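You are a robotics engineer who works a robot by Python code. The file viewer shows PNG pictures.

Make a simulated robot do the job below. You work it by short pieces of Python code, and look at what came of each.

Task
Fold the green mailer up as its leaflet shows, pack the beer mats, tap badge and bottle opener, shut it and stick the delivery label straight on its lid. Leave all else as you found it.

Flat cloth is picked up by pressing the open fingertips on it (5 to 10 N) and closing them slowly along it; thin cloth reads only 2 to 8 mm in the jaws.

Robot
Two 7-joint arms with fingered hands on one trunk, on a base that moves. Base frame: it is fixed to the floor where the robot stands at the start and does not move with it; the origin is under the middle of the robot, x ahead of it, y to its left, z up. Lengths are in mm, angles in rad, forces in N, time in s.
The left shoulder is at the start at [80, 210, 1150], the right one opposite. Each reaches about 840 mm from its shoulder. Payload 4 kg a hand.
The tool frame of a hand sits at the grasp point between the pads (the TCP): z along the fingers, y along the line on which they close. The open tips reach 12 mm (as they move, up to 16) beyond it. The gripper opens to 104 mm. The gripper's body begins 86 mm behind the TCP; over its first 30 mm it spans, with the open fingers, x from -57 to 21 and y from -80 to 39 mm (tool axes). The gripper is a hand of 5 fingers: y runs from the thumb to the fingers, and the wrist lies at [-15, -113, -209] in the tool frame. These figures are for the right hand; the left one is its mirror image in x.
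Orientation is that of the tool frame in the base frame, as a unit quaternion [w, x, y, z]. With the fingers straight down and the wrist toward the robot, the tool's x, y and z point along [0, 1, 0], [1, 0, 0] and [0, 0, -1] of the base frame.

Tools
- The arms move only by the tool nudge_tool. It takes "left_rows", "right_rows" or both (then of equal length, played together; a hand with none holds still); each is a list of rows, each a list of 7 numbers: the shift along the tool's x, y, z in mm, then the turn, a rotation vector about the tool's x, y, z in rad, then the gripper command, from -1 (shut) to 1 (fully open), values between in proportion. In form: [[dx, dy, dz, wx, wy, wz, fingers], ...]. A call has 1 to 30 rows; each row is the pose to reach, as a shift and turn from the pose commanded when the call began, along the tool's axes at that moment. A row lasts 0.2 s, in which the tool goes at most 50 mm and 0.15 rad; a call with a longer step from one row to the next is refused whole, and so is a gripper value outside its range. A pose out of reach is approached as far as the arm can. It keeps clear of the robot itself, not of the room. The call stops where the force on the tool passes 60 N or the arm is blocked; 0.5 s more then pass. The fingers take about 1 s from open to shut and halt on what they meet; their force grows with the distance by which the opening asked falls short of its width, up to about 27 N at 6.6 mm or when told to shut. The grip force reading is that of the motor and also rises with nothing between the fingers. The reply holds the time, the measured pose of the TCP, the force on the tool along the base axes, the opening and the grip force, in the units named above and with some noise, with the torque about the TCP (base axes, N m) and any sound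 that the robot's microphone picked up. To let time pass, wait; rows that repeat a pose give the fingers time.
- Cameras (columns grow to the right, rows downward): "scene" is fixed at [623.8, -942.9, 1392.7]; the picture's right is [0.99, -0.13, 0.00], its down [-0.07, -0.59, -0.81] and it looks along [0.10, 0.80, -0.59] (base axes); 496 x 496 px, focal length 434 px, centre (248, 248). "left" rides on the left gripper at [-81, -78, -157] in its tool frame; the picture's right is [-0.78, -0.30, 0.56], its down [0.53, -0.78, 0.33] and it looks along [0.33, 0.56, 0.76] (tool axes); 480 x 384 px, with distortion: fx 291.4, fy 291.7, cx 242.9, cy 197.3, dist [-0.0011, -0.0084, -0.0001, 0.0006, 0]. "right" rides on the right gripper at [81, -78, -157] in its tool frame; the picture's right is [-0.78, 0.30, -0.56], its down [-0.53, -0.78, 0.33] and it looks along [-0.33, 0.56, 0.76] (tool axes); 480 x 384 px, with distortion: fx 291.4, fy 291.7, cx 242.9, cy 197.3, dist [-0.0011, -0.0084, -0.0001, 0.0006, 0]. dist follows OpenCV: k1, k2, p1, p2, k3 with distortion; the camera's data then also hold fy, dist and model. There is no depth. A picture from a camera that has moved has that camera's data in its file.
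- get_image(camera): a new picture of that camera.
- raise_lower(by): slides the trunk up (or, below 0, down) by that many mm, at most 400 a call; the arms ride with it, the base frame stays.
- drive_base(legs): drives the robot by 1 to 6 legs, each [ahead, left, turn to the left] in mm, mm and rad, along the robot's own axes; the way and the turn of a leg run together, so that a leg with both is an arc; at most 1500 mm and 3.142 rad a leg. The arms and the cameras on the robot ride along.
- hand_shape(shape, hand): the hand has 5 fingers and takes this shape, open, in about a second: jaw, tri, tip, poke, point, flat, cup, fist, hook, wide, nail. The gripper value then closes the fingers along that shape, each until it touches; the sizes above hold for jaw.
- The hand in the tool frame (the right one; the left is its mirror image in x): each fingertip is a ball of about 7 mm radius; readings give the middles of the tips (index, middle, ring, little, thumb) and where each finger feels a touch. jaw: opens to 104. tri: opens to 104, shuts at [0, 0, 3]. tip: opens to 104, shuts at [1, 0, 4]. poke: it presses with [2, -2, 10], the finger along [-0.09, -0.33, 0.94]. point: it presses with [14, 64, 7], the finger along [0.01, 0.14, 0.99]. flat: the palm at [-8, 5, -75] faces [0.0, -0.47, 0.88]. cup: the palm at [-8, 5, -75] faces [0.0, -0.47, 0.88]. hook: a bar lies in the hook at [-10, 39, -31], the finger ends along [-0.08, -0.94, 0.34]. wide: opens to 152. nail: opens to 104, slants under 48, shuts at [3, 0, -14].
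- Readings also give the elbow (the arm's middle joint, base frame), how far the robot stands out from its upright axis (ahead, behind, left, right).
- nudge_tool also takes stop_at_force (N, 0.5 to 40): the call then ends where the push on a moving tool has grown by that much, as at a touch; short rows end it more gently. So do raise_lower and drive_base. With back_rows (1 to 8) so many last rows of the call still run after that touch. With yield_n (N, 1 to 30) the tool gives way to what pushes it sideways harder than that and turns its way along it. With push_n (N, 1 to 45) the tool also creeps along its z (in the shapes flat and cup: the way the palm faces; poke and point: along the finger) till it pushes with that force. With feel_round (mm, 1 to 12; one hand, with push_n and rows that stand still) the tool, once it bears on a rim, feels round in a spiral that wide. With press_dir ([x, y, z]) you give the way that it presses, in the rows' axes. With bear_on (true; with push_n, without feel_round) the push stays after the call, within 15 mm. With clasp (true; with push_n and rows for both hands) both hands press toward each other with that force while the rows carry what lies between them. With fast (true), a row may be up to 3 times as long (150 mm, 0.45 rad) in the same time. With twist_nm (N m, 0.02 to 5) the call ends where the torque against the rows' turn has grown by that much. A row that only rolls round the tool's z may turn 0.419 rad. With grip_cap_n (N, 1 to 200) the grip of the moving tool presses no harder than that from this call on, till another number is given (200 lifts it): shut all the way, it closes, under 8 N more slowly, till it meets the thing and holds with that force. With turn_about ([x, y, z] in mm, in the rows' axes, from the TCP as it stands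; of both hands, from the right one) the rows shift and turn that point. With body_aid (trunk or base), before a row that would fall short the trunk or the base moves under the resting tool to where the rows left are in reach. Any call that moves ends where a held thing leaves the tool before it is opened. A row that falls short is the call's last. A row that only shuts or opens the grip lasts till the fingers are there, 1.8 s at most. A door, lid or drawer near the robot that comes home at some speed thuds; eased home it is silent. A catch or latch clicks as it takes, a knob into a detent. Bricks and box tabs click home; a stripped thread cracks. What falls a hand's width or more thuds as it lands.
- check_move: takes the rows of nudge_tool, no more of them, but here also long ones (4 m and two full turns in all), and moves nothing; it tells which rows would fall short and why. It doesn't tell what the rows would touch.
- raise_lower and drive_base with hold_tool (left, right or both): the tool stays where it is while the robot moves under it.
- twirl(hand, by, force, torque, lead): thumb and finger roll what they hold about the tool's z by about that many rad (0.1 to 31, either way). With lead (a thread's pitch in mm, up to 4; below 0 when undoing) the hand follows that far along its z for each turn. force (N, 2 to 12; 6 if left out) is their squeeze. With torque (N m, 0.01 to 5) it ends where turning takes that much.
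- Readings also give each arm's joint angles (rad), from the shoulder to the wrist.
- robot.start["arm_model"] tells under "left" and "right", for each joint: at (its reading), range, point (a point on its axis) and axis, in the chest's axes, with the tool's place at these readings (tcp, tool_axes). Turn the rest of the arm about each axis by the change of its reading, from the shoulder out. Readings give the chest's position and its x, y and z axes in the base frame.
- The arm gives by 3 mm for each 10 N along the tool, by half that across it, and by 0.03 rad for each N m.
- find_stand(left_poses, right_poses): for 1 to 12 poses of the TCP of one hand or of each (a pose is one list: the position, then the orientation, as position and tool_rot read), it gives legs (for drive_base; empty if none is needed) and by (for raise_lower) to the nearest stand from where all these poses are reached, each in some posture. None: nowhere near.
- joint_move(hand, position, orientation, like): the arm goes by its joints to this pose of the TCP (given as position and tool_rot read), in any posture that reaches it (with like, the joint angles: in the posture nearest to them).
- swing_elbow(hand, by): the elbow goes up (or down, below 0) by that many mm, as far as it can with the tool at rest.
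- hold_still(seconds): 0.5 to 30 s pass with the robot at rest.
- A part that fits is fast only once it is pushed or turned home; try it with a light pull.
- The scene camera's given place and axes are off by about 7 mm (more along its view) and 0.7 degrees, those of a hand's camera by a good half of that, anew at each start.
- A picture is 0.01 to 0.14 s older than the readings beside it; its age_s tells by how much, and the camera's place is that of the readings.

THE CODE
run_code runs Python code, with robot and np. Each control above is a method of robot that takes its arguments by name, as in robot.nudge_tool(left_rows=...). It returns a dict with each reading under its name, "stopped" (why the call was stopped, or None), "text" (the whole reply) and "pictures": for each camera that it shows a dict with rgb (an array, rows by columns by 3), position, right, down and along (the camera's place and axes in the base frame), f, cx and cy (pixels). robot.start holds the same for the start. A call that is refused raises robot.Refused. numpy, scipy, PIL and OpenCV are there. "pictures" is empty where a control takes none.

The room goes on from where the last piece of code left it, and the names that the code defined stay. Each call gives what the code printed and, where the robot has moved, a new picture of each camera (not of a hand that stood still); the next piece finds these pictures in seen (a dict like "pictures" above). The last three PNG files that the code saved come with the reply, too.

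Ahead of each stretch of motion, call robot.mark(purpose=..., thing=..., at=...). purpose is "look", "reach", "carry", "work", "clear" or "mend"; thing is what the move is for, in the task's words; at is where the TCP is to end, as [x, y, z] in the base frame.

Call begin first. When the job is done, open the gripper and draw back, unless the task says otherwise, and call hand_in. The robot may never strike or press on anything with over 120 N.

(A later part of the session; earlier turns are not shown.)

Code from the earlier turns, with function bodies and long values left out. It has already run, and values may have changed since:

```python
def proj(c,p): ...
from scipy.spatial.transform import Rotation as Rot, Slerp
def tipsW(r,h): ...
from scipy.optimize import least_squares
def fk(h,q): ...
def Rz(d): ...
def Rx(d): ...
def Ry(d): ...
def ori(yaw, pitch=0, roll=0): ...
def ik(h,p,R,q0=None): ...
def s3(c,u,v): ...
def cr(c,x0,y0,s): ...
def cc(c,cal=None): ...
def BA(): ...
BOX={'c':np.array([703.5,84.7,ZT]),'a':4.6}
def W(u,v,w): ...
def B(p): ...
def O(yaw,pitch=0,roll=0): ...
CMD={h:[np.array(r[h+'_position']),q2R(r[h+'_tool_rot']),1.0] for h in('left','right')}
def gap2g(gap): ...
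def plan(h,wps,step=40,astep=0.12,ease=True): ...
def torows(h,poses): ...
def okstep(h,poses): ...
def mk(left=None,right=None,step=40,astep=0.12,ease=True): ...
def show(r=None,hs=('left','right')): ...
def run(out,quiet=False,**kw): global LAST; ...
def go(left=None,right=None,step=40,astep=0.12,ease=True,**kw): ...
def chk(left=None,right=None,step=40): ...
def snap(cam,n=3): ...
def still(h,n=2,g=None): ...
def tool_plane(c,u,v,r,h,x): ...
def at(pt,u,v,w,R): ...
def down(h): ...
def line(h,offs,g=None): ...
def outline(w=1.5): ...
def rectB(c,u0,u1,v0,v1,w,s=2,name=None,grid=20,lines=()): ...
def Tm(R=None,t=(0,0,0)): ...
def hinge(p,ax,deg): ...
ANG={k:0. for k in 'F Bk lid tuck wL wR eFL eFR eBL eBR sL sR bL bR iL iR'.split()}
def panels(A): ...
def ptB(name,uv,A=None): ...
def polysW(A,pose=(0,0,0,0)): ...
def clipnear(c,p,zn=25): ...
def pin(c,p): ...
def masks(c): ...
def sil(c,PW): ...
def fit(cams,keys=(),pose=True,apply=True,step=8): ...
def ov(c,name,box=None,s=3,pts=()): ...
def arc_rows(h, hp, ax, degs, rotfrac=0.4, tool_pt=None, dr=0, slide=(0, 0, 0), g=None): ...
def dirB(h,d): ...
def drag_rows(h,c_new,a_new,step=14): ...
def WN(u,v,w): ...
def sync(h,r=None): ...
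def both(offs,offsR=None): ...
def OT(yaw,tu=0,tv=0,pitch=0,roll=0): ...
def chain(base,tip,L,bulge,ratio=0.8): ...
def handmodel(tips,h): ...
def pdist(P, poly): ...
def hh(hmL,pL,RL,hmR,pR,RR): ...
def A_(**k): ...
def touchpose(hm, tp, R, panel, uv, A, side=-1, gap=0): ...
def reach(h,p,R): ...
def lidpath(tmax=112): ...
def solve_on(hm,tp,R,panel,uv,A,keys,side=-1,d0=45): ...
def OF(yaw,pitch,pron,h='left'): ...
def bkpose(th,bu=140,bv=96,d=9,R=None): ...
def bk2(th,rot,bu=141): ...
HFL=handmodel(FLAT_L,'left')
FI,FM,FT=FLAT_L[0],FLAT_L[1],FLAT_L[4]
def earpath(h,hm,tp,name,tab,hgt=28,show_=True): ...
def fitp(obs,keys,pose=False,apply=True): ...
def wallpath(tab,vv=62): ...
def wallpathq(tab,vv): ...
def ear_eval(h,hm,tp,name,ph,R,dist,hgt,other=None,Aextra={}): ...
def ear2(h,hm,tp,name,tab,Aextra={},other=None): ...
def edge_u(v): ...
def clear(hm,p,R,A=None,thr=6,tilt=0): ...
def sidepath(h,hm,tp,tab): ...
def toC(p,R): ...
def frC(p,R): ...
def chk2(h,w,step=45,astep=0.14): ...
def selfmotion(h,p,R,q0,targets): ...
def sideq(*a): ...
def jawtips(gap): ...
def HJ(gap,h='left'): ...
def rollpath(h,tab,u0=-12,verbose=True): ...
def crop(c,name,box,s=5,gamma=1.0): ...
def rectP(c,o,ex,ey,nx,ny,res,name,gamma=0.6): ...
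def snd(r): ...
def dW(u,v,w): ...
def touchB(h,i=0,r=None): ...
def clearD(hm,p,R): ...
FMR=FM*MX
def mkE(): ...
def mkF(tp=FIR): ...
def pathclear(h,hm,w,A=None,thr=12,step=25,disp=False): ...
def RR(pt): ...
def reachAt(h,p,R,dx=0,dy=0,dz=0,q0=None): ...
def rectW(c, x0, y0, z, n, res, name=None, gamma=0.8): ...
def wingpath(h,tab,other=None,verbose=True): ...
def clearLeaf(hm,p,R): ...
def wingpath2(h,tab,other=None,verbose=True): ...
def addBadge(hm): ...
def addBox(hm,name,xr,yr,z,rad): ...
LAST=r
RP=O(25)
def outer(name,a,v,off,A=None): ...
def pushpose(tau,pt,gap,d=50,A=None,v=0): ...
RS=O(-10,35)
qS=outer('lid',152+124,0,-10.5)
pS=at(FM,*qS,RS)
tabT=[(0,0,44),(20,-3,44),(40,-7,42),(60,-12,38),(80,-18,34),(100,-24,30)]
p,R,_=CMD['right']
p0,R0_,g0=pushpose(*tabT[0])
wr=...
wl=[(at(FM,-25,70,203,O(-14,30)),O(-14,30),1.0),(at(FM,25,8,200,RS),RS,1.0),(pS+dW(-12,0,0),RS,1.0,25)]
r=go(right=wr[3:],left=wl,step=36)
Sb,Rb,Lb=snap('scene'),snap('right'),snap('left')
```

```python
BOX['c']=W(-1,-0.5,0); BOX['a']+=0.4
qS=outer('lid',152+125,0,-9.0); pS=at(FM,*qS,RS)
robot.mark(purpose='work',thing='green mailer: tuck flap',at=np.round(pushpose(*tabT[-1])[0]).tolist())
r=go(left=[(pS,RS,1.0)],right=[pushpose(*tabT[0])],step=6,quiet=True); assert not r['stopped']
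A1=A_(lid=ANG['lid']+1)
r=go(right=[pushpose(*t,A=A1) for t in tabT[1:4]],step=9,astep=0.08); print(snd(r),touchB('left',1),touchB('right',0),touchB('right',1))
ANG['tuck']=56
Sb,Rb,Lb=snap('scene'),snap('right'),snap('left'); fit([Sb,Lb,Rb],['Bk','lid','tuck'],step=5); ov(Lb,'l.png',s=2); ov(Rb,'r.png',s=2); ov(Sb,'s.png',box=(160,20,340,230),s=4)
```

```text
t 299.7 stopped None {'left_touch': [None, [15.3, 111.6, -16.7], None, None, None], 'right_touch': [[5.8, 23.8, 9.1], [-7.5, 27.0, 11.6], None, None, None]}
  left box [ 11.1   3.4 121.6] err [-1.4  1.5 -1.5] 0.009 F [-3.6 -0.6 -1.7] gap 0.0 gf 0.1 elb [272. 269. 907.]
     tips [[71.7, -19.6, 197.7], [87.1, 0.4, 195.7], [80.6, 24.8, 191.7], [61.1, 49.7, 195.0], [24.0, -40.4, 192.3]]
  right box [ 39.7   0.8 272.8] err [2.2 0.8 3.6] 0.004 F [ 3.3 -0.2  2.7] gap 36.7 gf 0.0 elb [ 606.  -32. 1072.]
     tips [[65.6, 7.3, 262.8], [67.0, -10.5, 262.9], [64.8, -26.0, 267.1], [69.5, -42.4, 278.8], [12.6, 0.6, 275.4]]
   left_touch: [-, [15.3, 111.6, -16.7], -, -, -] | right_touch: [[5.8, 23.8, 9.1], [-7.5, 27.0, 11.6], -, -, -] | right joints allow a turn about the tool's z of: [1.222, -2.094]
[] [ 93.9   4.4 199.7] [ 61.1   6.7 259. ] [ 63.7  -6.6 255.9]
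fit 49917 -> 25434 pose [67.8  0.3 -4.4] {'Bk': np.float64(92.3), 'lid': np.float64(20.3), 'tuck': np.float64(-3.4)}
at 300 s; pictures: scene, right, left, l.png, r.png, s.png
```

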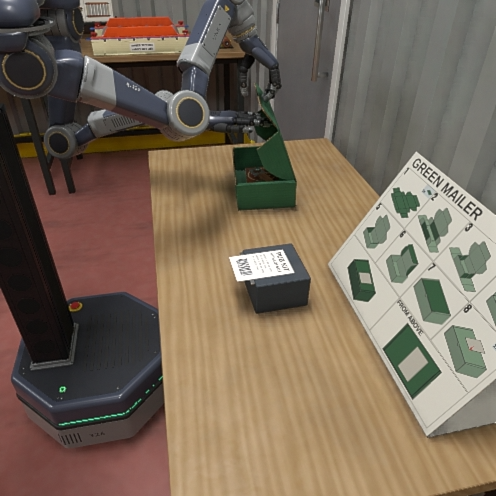

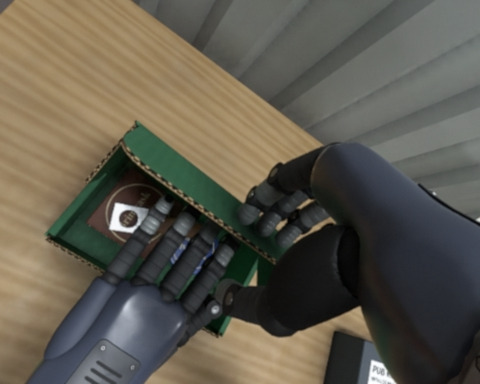

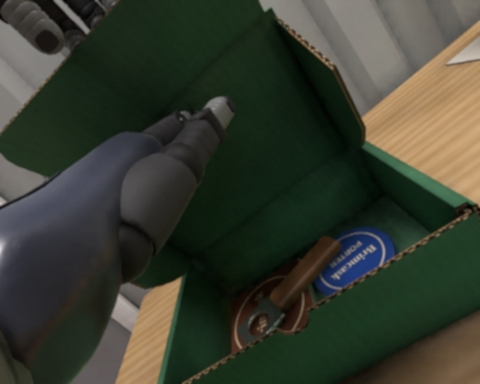

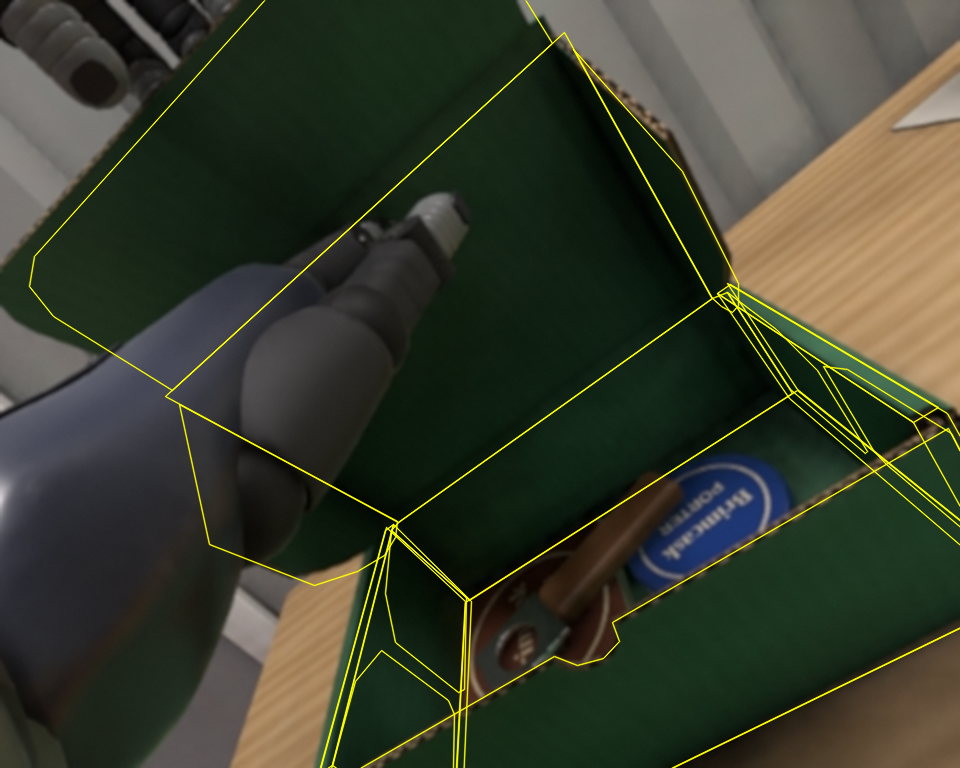

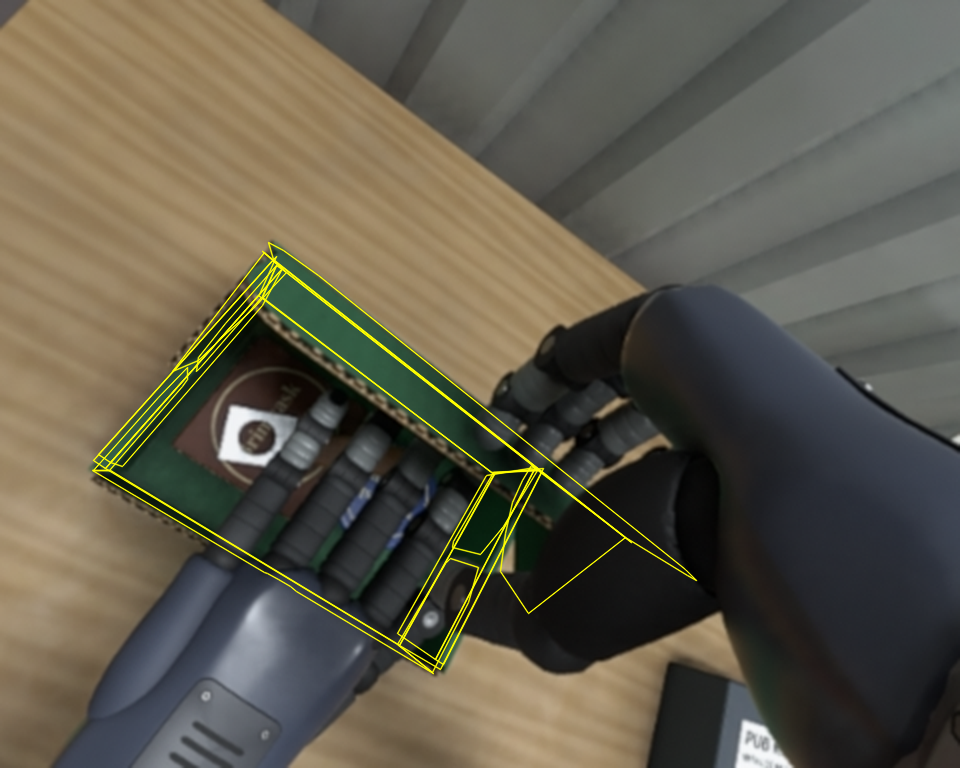

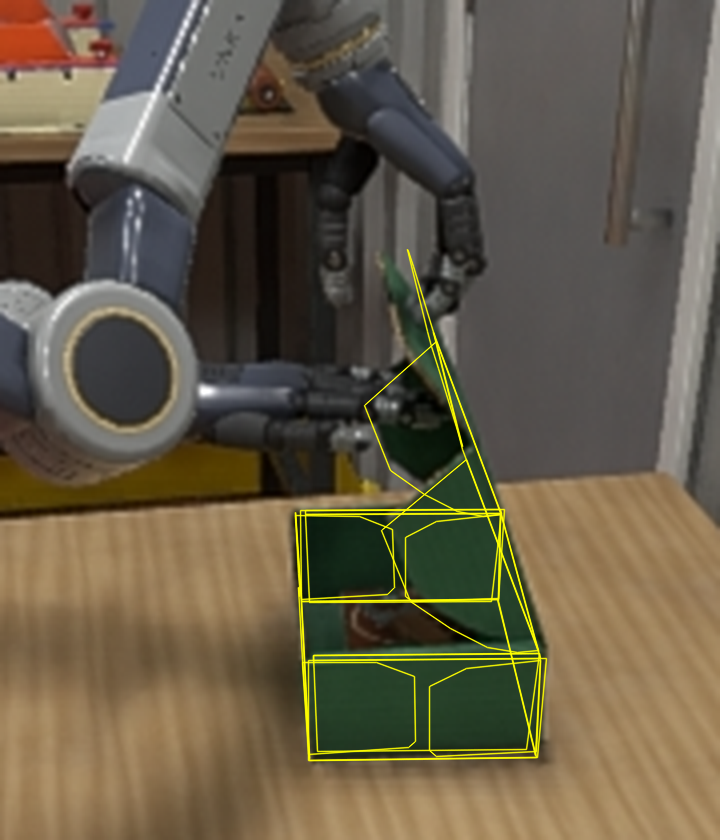

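```python
ANG.update(Bk=89,lid=22,tuck=14); fit([Sb,Lb,Rb],['Bk','lid','tuck'],step=5); fit([Sb,Lb,Rb],['Bk','lid','tuck','F'],step=3)
ov(Lb,'l.png',s=2); ov(Rb,'r.png',s=2); ov(Sb,'s.png',box=(160,20,340,230),s=4); print(BOX); show()
def inpanel(name,pB,A=None):
    T=panels(ANG if A is None else A)[name][0]; return np.round((np.array(pB)-T[:3,3])@T[:3,:3],1)
print(inpanel('lid',touchB('left',1)),inpanel('tuck',touchB('right',0)),inpanel('tuck',touchB('right',1)))
```

```text
fit 26284 -> 25492 pose [-1.1  0.3  1.3] {'Bk': np.float64(89.9), 'lid': np.float64(21.0), 'tuck': np.float64(9.1)}
fit 25492 -> 25165 pose [-1.1 -0.3  0.4] {'Bk': np.float64(90.6), 'lid': np.float64(19.2), 'tuck': np.float64(8.5), 'F': np.float64(93.2)}
{'c': array([814.93942682, 168.82667098, 782.        ]), 'a': np.float64(-2.7842283751719217)}
t 299.7 stopped None {'left_touch': [None, [15.3, 111.6, -16.7], None, None, None], 'right_touch': [[5.8, 23.8, 9.1], [-7.5, 27.0, 11.6], None, None, None]}
  left box [-54.6   0.4 121.6] err [-1.4  1.5 -1.5] 0.009 F [-3.6 -0.8 -1.7] gap 0.0 gf 0.1 elb [272. 269. 907.]
     tips [[7.0, -19.7, 197.7], [21.4, 1.0, 195.7], [13.8, 25.1, 191.7], [-6.8, 49.0, 195.0], [-39.6, -42.7, 192.3]]
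  right box [-25.9  -0.8 272.8] err [2.2 0.8 3.6] 0.004 F [ 3.3 -0.   2.7] gap 36.7 gf 0.0 elb [ 606.  -32. 1072.]
     tips [[-0.4, 6.9, 262.8], [1.9, -10.8, 262.9], [0.4, -26.4, 267.1], [5.9, -42.6, 278.8], [-52.9, -2.3, 275.4]]
   left_touch: [-, [15.3, 111.6, -16.7], -, -, -] | right_touch: [[5.8, 23.8, 9.1], [-7.5, 27.0, 11.6], -, -, -] | right joints allow a turn about the tool's z of: [1.222, -2.094]
[285.6   5.3   3. ] [354.1   6.1   6.2] [349.8  -7.1   4.8]
at 300 s; pictures: l.png, r.png, s.png
```

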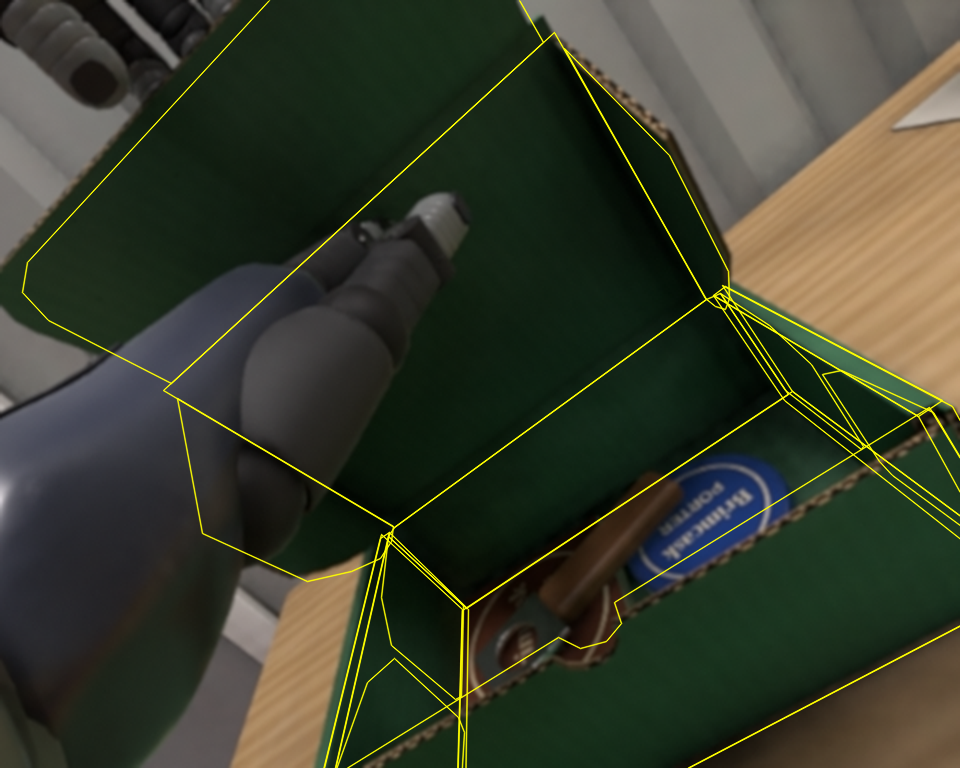

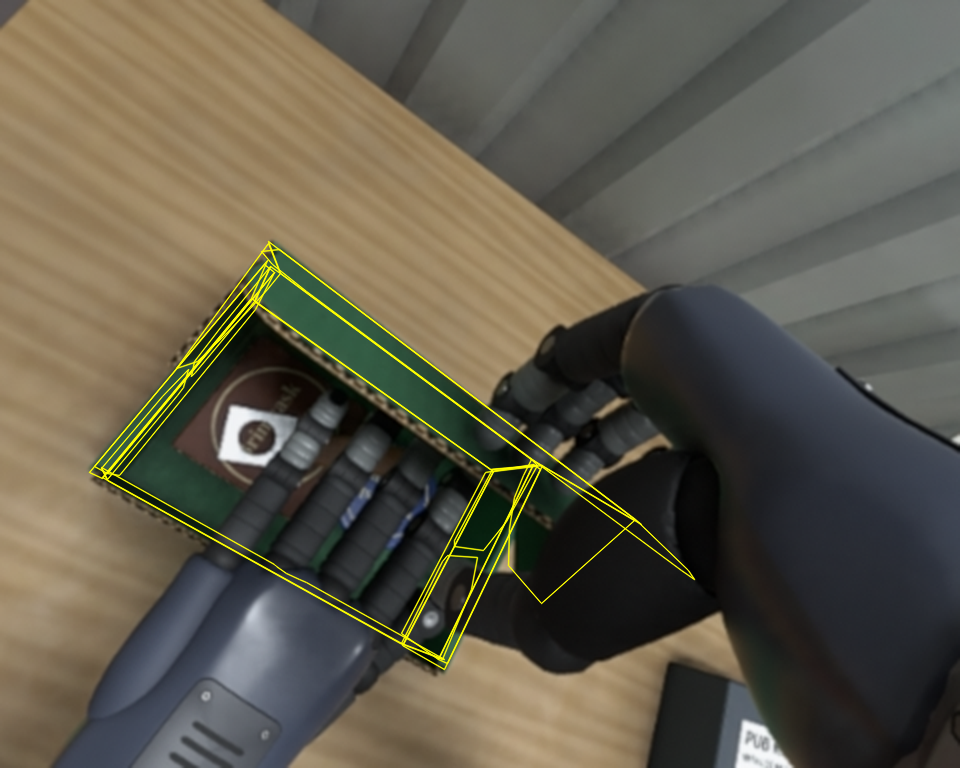

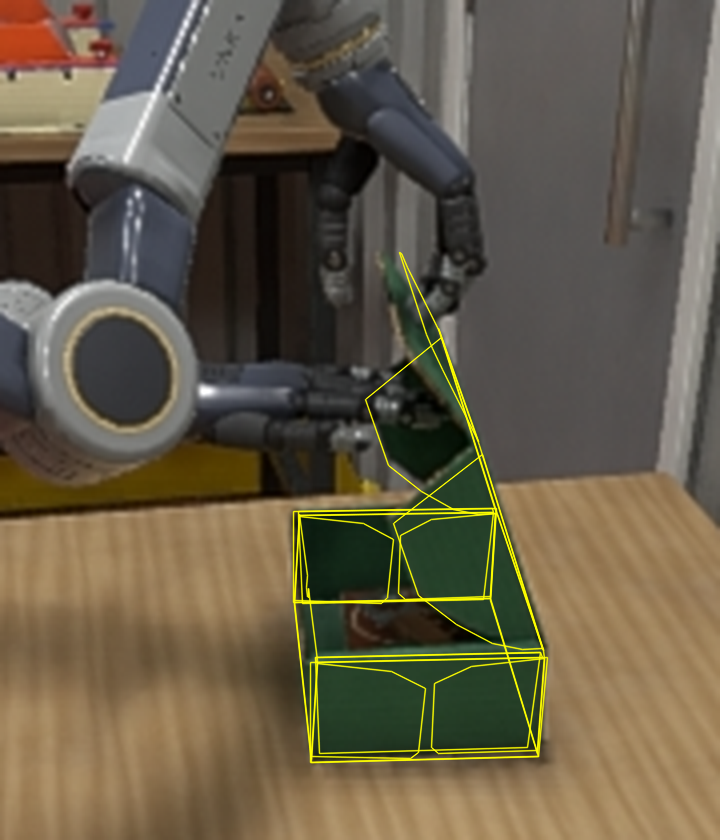

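```python
import inspect
print(BOX,{k:round(v,1) for k,v in ANG.items()})
Sb=snap('scene',5);Rb=snap('right',4);Lb=snap('left',4)
show()
```

```text
{'c': array([814.93942682, 168.82667098, 782.        ]), 'a': np.float64(-2.7842283751719217)} {'F': np.float64(93.2), 'Bk': np.float64(90.6), 'lid': np.float64(19.2), 'tuck': np.float64(8.5), 'wL': 89, 'wR': 92, 'eFL': 90, 'eFR': 90, 'eBL': 90, 'eBR': 90, 'sL': 90, 'sR': 90, 'bL': 90, 'bR': 90, 'iL': 90, 'iR': 90}
t 299.7 stopped None {'left_touch': [None, [15.3, 111.6, -16.7], None, None, None], 'right_touch': [[5.8, 23.8, 9.1], [-7.5, 27.0, 11.6], None, None, None]}
  left box [-54.6   0.4 121.6] err [-1.4  1.5 -1.5] 0.009 F [-3.6 -0.8 -1.7] gap 0.0 gf 0.1 elb [272. 269. 907.]
     tips [[7.0, -19.7, 197.7], [21.4, 1.0, 195.7], [13.8, 25.1, 191.7], [-6.8, 49.0, 195.0], [-39.6, -42.7, 192.3]]
  right box [-25.9  -0.8 272.8] err [2.2 0.8 3.6] 0.004 F [ 3.3 -0.   2.7] gap 36.7 gf 0.0 elb [ 606.  -32. 1072.]
     tips [[-0.4, 6.9, 262.8], [1.9, -10.8, 262.9], [0.4, -26.4, 267.1], [5.9, -42.6, 278.8], [-52.9, -2.3, 275.4]]
   left_touch: [-, [15.3, 111.6, -16.7], -, -, -] | right_touch: [[5.8, 23.8, 9.1], [-7.5, 27.0, 11.6], -, -, -] | right joints allow a turn about the tool's z of: [1.222, -2.094]
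at 300 s; pictures: none, as the robot has not moved
```

```python
crop(Sb,'a.png',(200,80,400,280),5,0.8)
crop(Rb,'b.png',(0,0,480,384),2,0.8)
crop(Lb,'c.png',(0,0,480,384),2,0.8)
```

```text
at 300 s; pictures: a.png, b.png, c.png
```

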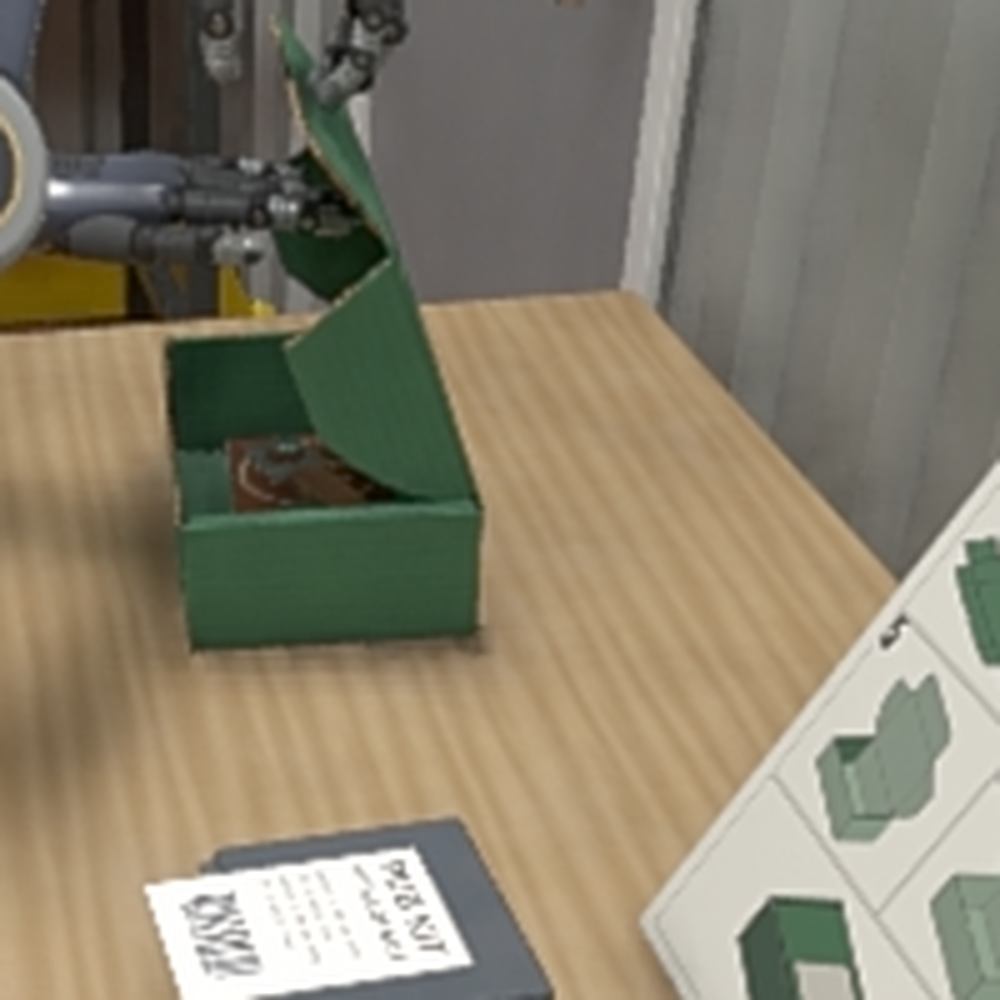

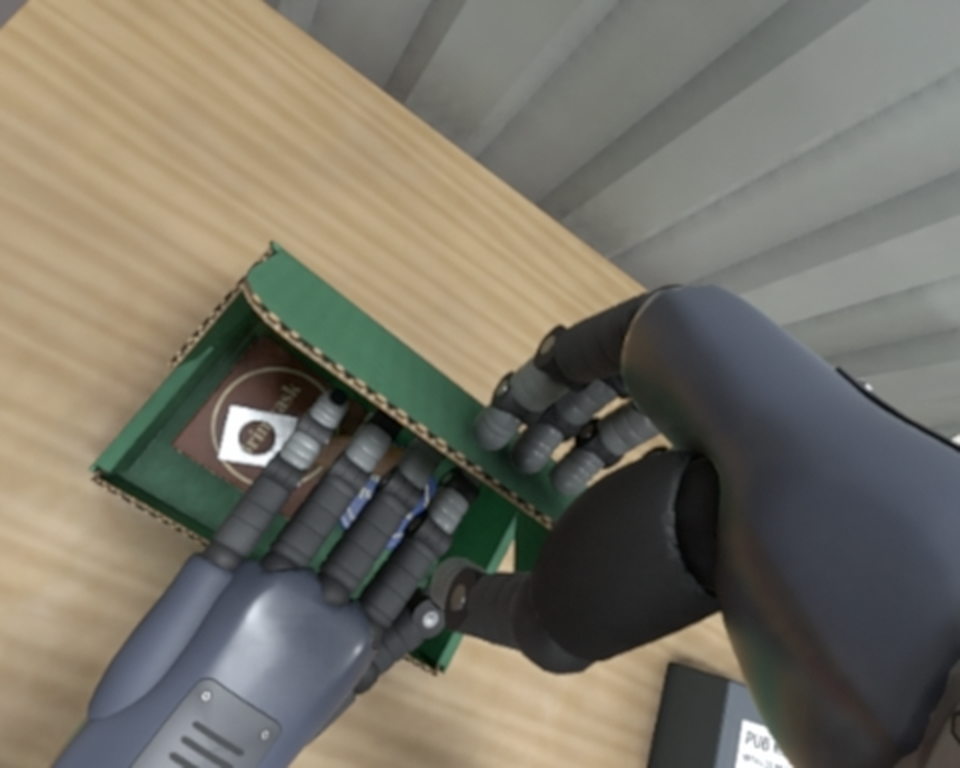

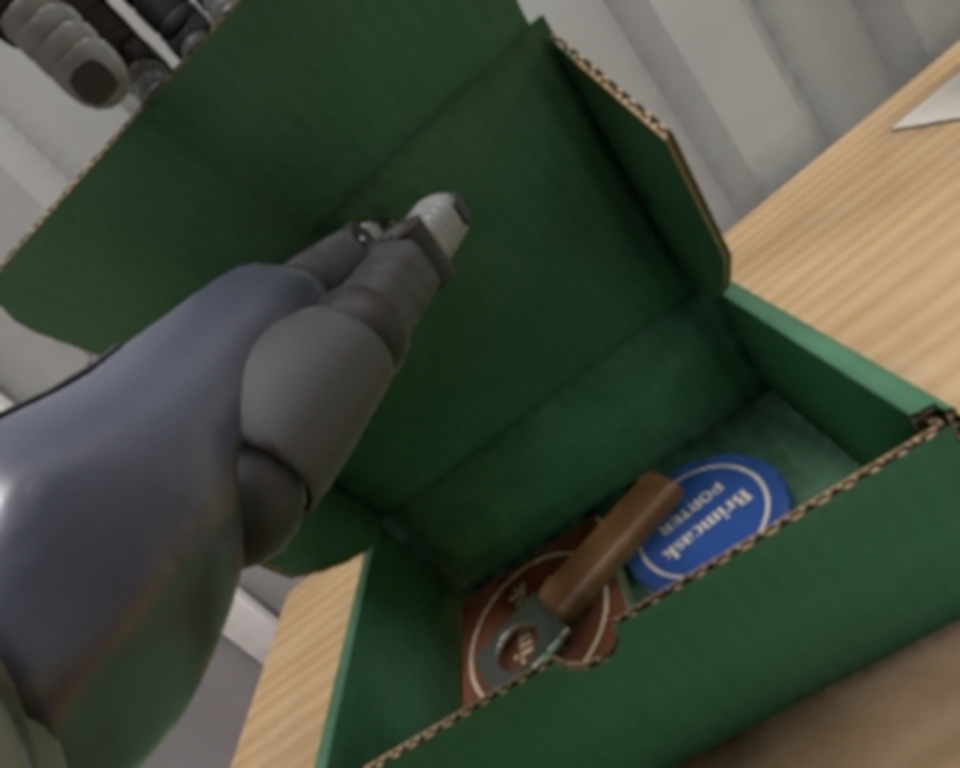

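```python
ANG['F']=86; ANG['tuck']=20
s=lambda x,y:(Sb,200+x/5-.5,80+y/5-.5)
l=lambda x,y:(Lb,x/2-.5,y/2-.5)
rr=lambda x,y:(Rb,x/2-.5,y/2-.5)
obs=[(s(192,648),'sR',(-77.5,-118.5)),(s(478,631),'sR',(77.5,-118.5)),(s(184,530),'sR',(-77.5,-194)),(s(480,512),'sR',(77.5,-194)),(s(168,340),'sL',(-77.5,194)),
(s(388,255),'lid',(301.5,-108)),(s(287,347),'wR',(271,-173)),
(l(540,20),'lid',(301.5,-108)),(l(668,133),'wR',(271,-173)),(l(728,262),'wR',(218,-173)),
(rr(274,243),'lid',(301.5,108)),(rr(93,468),'sL',(-77.5,194)),(rr(445,668),'sR',(-77.5,-194)),(rr(172,362),'wL',(271,173))]
fitp(obs,['Bk','lid','wL','wR'],pose=True)
print(BOX)
for h,i in(('left',1),('right',0),('right',1)):
    t=touchB(h,i); print(h,t,inpanel('lid',t),inpanel('tuck',t))
ov(Sb,'a.png',(200,80,400,280),5);ov(Rb,'b.png',None,2);ov(Lb,'c.png',None,2)
```

```text
{'Bk': np.float64(97.6), 'lid': np.float64(8.4), 'wL': np.float64(87.0), 'wR': np.float64(90.7)} [ 0.8 -0.3 -0.3] res [-0.8  0.8 -0.9  2.8  0.8 -0.5  1.   1.9  0.1 -0.2  2.5 -0.7 -0.1 -0.7
  5.5  2.8 -1.5  0.8  1.9 -0.8 -0.8 -3.4 -0.4  0.5 -0.4  0.1 -1.1  1.5]
{'c': array([815.69616196, 168.49540165, 782.        ]), 'a': np.float64(-3.0702874853177597)}
left [ 27.3   5.7 199.7] [283.5   5.7   3.8] [285.9   5.7   9.7]
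right [ -5.6   6.4 259. ] [349.5   6.4  19.1] [353.2   6.4   1.5]
right [ -2.3  -6.8 255.9] [345.6  -6.8  16.8] [348.7  -6.8   0.7]
at 300 s; pictures: a.png, b.png, c.png
```

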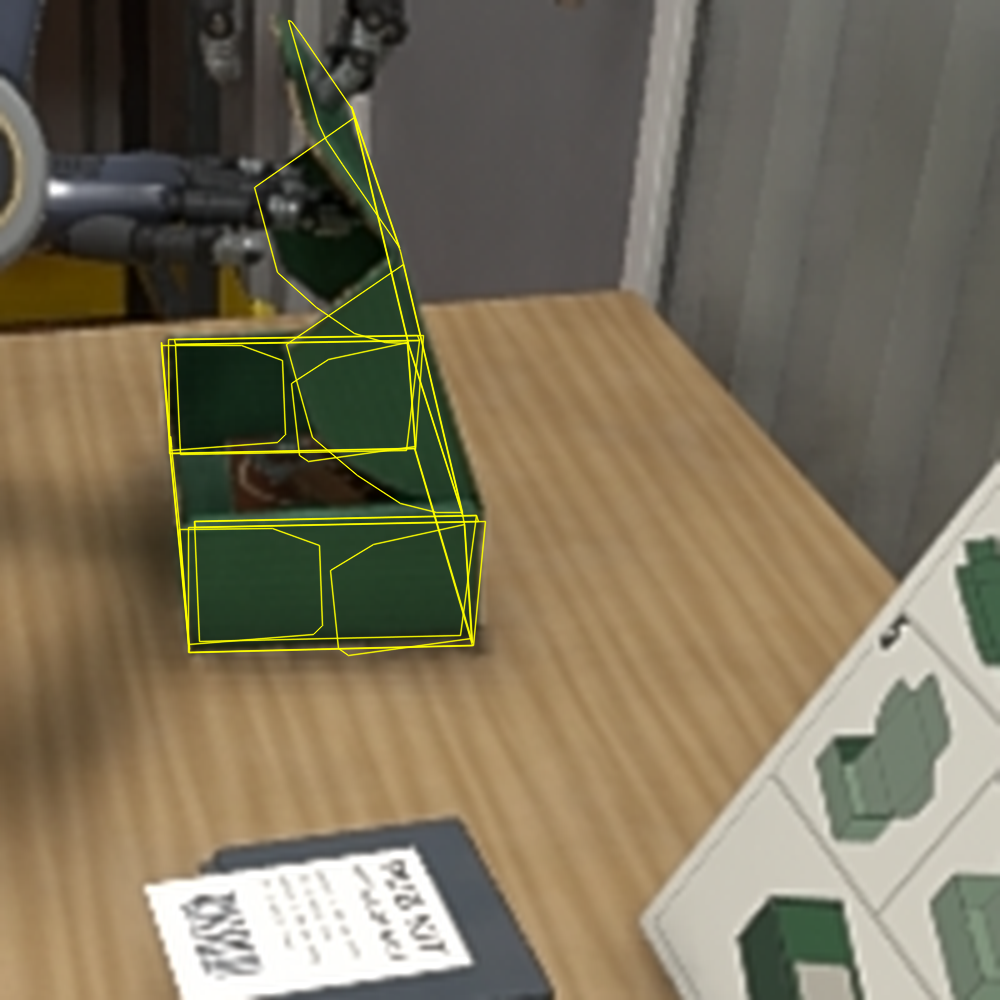

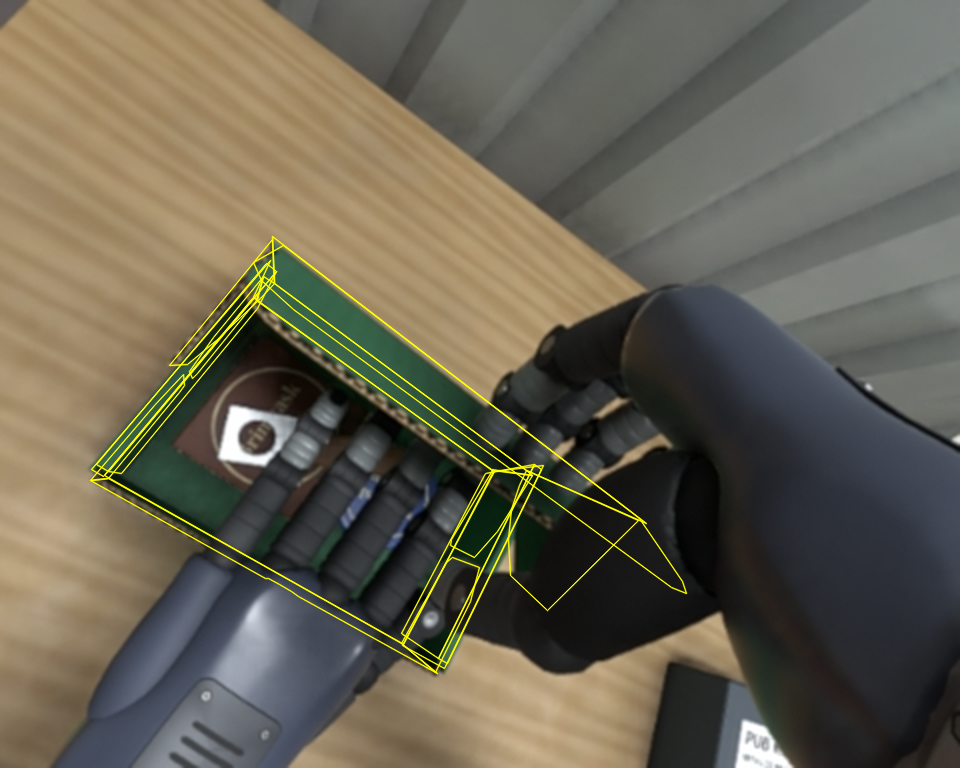

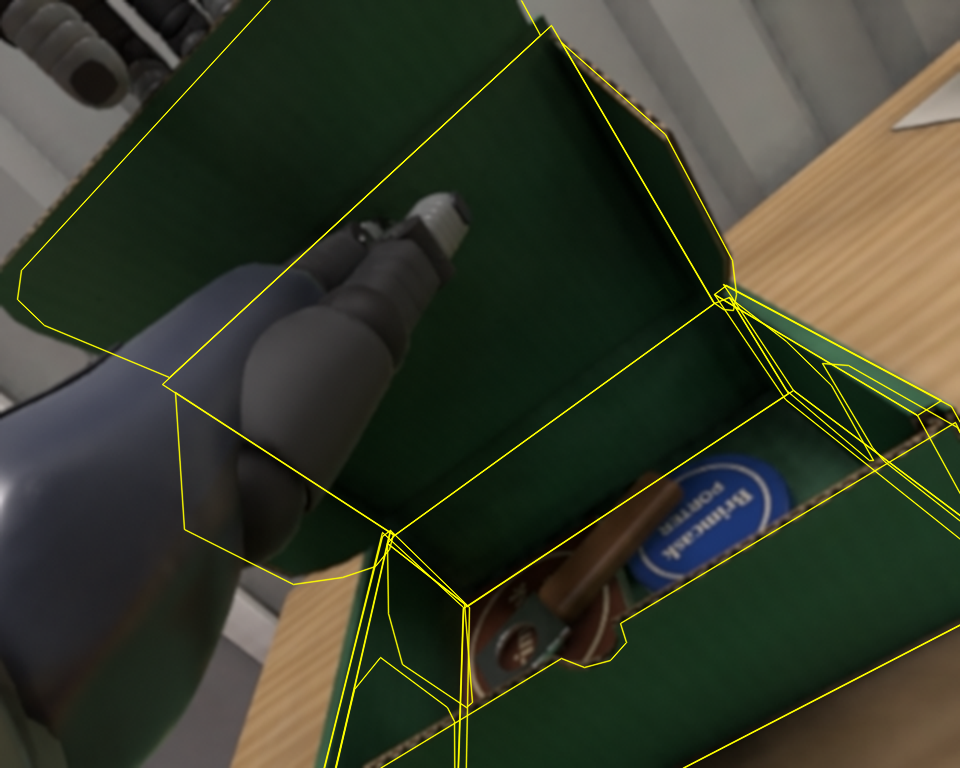

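```python
def tipT(q,t): # tip forward about the front bottom edge
    c=np.array([-78,0,-1.5]); return c+Rot.from_rotvec([0,-np.radians(t),0]).as_matrix()@(np.asarray(q)-c)
def fit6(obs,keys,tch=(),prior={},usetip=True):
    def un(x):
        A=dict(ANG);A.update({k:ANG[k]+v for k,v in zip(keys,x[4:])}); return A
    def tow(q,x): return W(*(Rz(x[2])@tipT(q,x[3] if usetip else 0)+[x[0],x[1],0]))
    def f(x):
        A=un(x); r=[]
        for (c,u,v),pn,uv in obs: r+=list((proj(cc(c),tow(ptB(pn,uv,A)+[0,0,0.5],x))-[u,v])*(1.5 if c['cam']=='scene' else .7))
        for pw,pn,z in tch:
            o=tow(ptB(pn,(0,0),A),x); n=tow(outer(pn,0,0,-1,A),x)-o; r.append(((pw-o)@n-z)*0.6)
        for k,(m,sd) in prior.items(): r.append((A[k]-m)/sd)
        return np.r_[r,x*0.01]
    s=least_squares(f,np.zeros(4+len(keys))); A=un(s.x)
    print({k:round(float(A[k]),1) for k in keys},'du,dv,da,tip',np.round(s.x[:4],1),'res',np.round(s.fun[:-len(s.x)],1))
    return A,s.x[:4]
def tW(h,i): return W(*touchB(h,i))
s=lambda x,y:(Sb,200+x/5-.5,80+y/5-.5)
obs2=obs+[(s(275,20),'tuck',(369,88)),(l(3,268),'tuck',(369,84)),(rr(243,284),'tuck',(369,84)),(l(385,520),'Bk',(150,110)),(l(716,288),'Bk',(150,-110))]
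A,x=fit6(obs2,['Bk','lid','tuck','wL','wR'],[(tW('left',1),'lid',1.2),(tW('right',0),'tuck',-1.2),(tW('right',1),'tuck',-1.2)],{'Bk':(92,3)})
```

```text
{'Bk': 92.4, 'lid': 15.8, 'tuck': 16.4, 'wL': 90.7, 'wR': 87.0} du,dv,da,tip [ 3.5  3.8 -1.   2.4] res [-0.6 -0.3 -0.7  0.5  0.  -2.2  0.4 -1.1  1.2 -1.4 -0.3 -3.7 -1.6 -0.4
 -0.   0.5  0.3  1.7  0.7 -1.1 -4.2 -4.1 -2.4 -3.  -3.  -0.2 -0.1  0.2
  1.4 -2.7 -0.1  2.5 11.   8.3  0.1  1.5 -4.   2.2  0.7  0.1 -0.4  0.1]
at 300 s; pictures: none, as the robot has not moved
```

```python
obs2=obs+[(s(275,20),'tuck',(369,88)),(l(3,268),'tuck',(369,84)),(l(385,520),'Bk',(150,110)),(l(716,288),'Bk',(150,-110))]
A,x=fit6(obs2,['Bk','lid','tuck','wL','wR'],[(tW('left',1),'lid',1.2),(tW('right',0),'tuck',-1.2),(tW('right',1),'tuck',-1.2)],{'Bk':(92,3)})
BOX['c']=W(x[0],x[1],0);BOX['a']+=x[2];ANG.update(A);ANG['wL']=89;ANG['wR']=91
print(BOX)
for h in('left','right'):
    R=CMD[h][1]; print(h,np.round(B(CMD[h][0]),1),np.round(Rz(BOX['a']).T@R,2).tolist(),CMD[h][2])
print(FM,FI,FMR)
pL=B(CMD['left'][0]+CMD['left'][1]@FM); print('left cmd tip',pL, 'actual',B(tipsW(LAST,'left'))[1])
g=(CMD['right'][2]+1)*52; pR=B(CMD['right'][0]+CMD['right'][1]@[0,g/2+7.3,3.7]); print('right cmd tip',pR,g,B(tipsW(LAST,'right'))[:2])
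print(LAST['left_joint angles'],LAST['right_joint angles'])
print(robot.start['arm_model']['right'])
```

```text
{'Bk': 91.7, 'lid': 16.4, 'tuck': 17.7, 'wL': 86.9, 'wR': 90.6} du,dv,da,tip [ 2.8 -0.2 -0.4  2.4] res [-0.2  1.1 -0.1  1.4  0.4 -0.9  1.  -0.3  0.3 -0.4  0.7 -2.9 -0.9 -0.5
  2.8 -2.2  0.1  1.3  0.2 -1.5 -1.7 -1.2 -0.3 -0.  -0.8  0.7 -0.6  0.8
  0.5 -1.7  1.6  0.7  1.4  0.8 -2.4  0.5  0.8 -0.3 -0.8 -0.1]
{'c': array([818.4649503 , 168.15000488, 782.        ]), 'a': np.float64(-3.4989642396044243)}
left [-56.7  -1.2 123.1] [[0.11, 0.81, 0.57], [0.99, -0.09, -0.06], [0.0, 0.57, -0.82]] 1.0
right [-31.6  -1.6 269.2] [[-0.06, 0.98, -0.21], [1.0, 0.06, -0.01], [-0.0, -0.21, -0.98]] -0.2692307692307693
[ 10.8 105.5 -20. ] [-11.9  95.  -23. ] [-10.8 105.5 -20. ]
left cmd tip [ 19.01617799   1.38656493 200.00971617] actual [ 17.84945561   1.70440775 195.65773827]
right cmd tip [-6.69333701e+00 -1.40342832e-01  2.60063813e+02] 38.0 [[ -4.03128106   7.36577507 262.84144429]
 [ -1.5705813  -10.31545593 262.93645483]]
[1.302, -0.23, -1.641, 1.852, -0.278, -0.597, 0.03] [-0.168, 1.196, -0.538, 1.285, 0.295, -2.0, 0.744]
{'at': [1.12591, 0.69953, -0.35727, 2.01236, 0.75538, -2.01202, -0.22393], 'range': [[-1.8675, 1.8675], [-1.15192, 2.16421], [-2.56563, 2.56563], [0.03491, 2.56563], [-2.86234, 2.86234], [-2.00713, 2.00713], [-3.00197, 3.00197]], 'point': [[76.9, -208.6, 70.5], [77.0, -208.7, 0.5], [102.1, -261.1, -68.2], [148.3, -373.4, -240.7], [180.5, -377.8, -148.2], [271.0, -418.5, 30.1], [313.4, -418.6, -25.7]], 'axis': [[0.0026, -0.0012, -1.0], [-0.9027, -0.4304, -0.0018], [0.2791, -0.5821, -0.7637], [-0.7311, -0.6444, 0.224], [0.4436, -0.1996, 0.8737], [-0.1769, -0.9752, -0.1329], [0.605, -0.0012, -0.7962]], 'slides': [False, False, False, False, False, False, False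], 'tcp': [385.3, -403.8, -178.7], 'tool_axes': [[0.0002, 1.0, -0.0014], [1.0, -0.0002, 0.004], [0.004, -0.0014, -1.0]]}
at 300 s; pictures: none, as the robot has not moved
```

```python
robot.mark(purpose='work',thing='tuck flap of the green mailer',at=(CMD['right'][0]+dW(7,0,-13)).tolist())
def rel(h,du,dv,dw,R=None,g=None): return (CMD[h][0]+dW(du,dv,dw),CMD[h][1] if R is None else R,CMD[h][2] if g is None else g)
r=go(left=[rel('left',3,0,-3),rel('left',8,0,-6)],right=[rel('right',5,0,-7),rel('right',7,0,-13)],step=3.5)
print('net',np.round((np.array(r['left_force'])+r['right_force'])@Rz(BOX['a']),1))
print(touchB('left',1),touchB('right',0),touchB('right',1))
Sb=snap('scene',4);Rb=snap('right',2);Lb=snap('left',2)
A0=dict(ANG);ANG['tuck']=33
ov(Sb,'a.png',(200,80,400,280),5);ov(Lb,'c.png',None,2)
```

```text
t 301.4 stopped None {'left_touch': [None, [15.6, 113.1, -17.3], None, None, None], 'right_touch': [[7.7, 22.2, 10.4], [-6.6, 23.6, 11.2], None, None, None]}
  left box [-51.   -0.2 114.7] err [-2.2  1.2 -2.4] 0.011 F [-4.1 -1.5 -3.9] gap 0.0 gf 0.1 elb [279. 266. 908.]
     tips [[11.6, -20.0, 190.1], [25.0, 1.2, 190.5], [18.0, 24.2, 184.2], [-2.6, 48.6, 187.7], [-35.1, -43.3, 185.2]]
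  right box [-22.9  -0.4 259.5] err [1.8 1.1 3.3] 0.005 F [3.1 1.8 3.6] gap 37.3 gf 0.0 elb [ 603.  -33. 1067.]
     tips [[0.1, 7.9, 249.8], [1.6, -10.3, 251.6], [3.8, -25.7, 253.8], [9.4, -41.8, 265.6], [-49.9, -2.3, 262.1]]
   left_touch: [-, [15.6, 113.1, -17.3], -, -, -] | right_touch: [[7.7, 22.2, 10.4], [-6.6, 23.6, 11.2], -, -, -] | left joints allow a turn about the tool's z of: [0.698, -0.698] | right joints allow a turn about the tool's z of: [1.222, -2.094]
net [-1.   0.3 -0.3]
[ 33.4   5.2 193.4] [ -3.8   8.5 244.8] [ -1.7  -5.7 243.7]
at 301 s; pictures: scene, right, left, a.png, c.png
```

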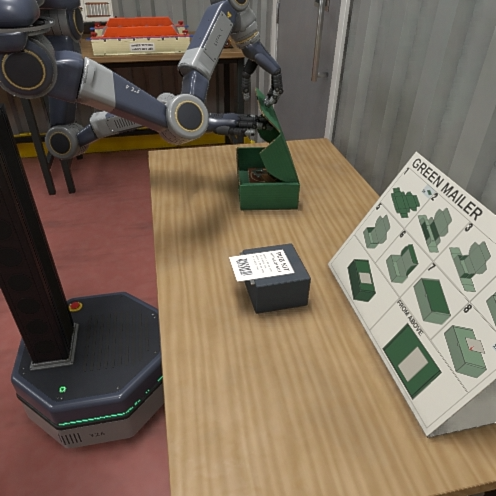

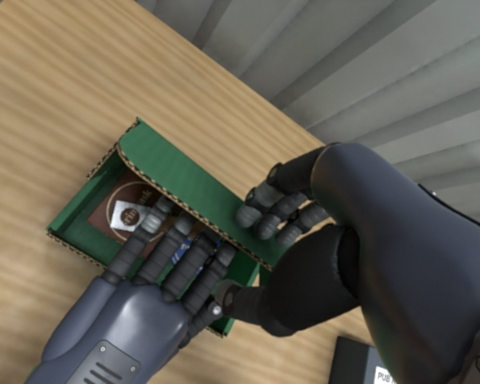

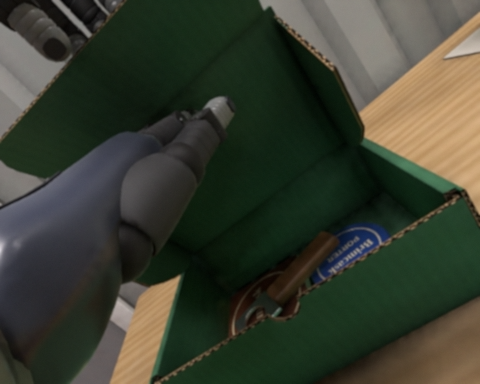

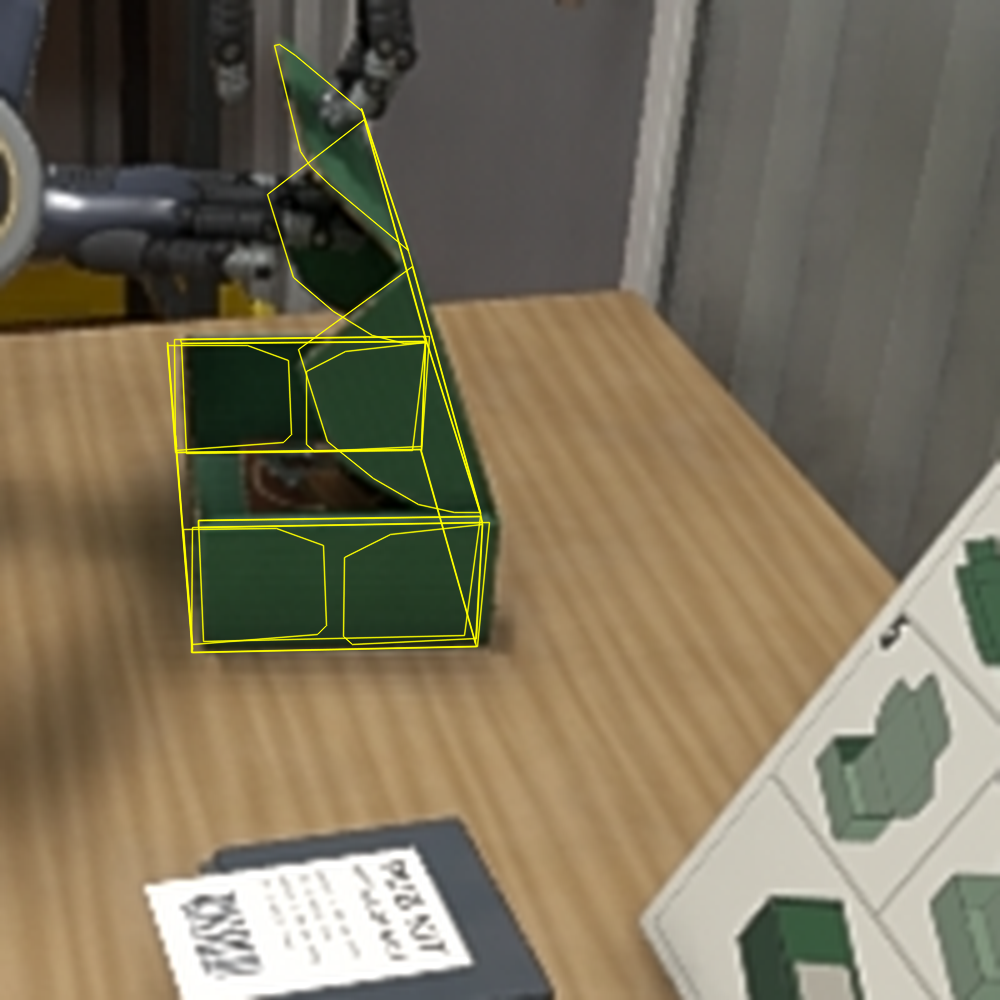

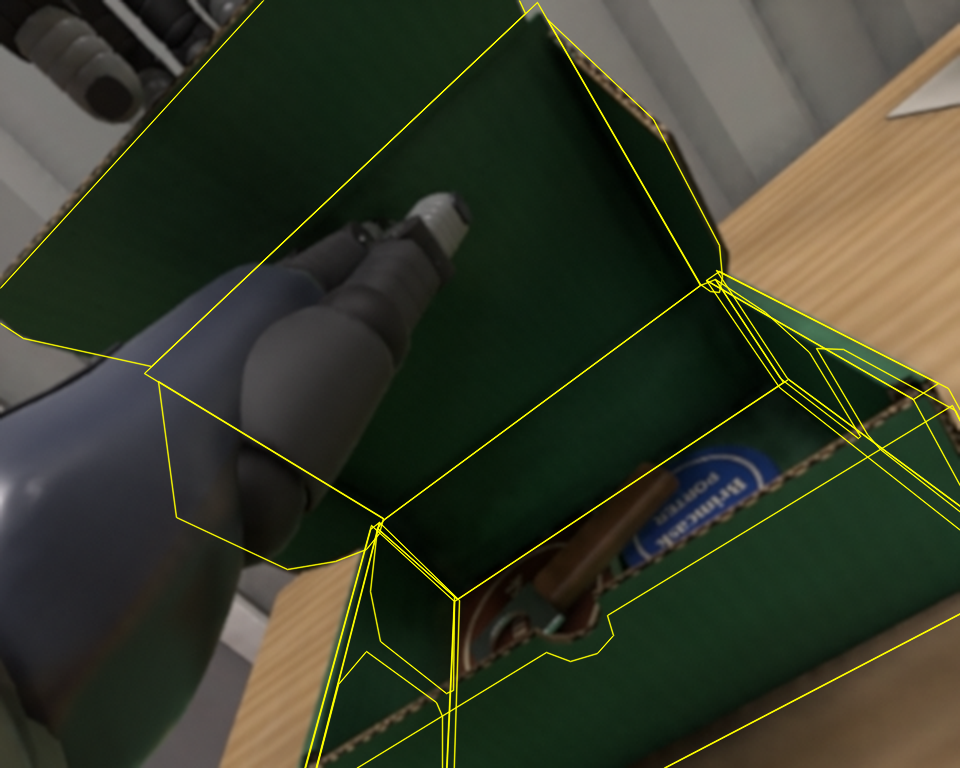

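```python
ANG['tuck']=30
ANG['lid']=20
BOX['c']=W(8,0,0)
fit([Sb,Rb,Lb],['lid','tuck'],pose=True,apply=True,step=4)
print(BOX)
for h,i in(('left',1),('right',0),('right',1)):
    t=touchB(h,i); print(h,t,inpanel('lid',t),inpanel('tuck',t))
ov(Sb,'a.png',(200,80,400,280),5);ov(Lb,'c.png',None,2);ov(Rb,'b.png',None,2)
```

```text
fit 23538 -> 21956 pose [ 0.4  0.7 -0.7] {'lid': np.float64(20.6), 'tuck': np.float64(22.3)}
{'c': array([826.85556193, 168.37992954, 782.        ]), 'a': np.float64(-4.1719352835859445)}
left [ 25.    4.8 193.4] [280.4   4.8   1. ] [282.4   4.8   8.9]
right [-12.2   7.6 244.8] [342.1   7.6  15.8] [345.1   7.6  -0.8]
right [-10.   -6.6 243.7] [340.3  -6.6  14.2] [342.8  -6.6  -1.6]
at 301 s; pictures: a.png, c.png, b.png
```

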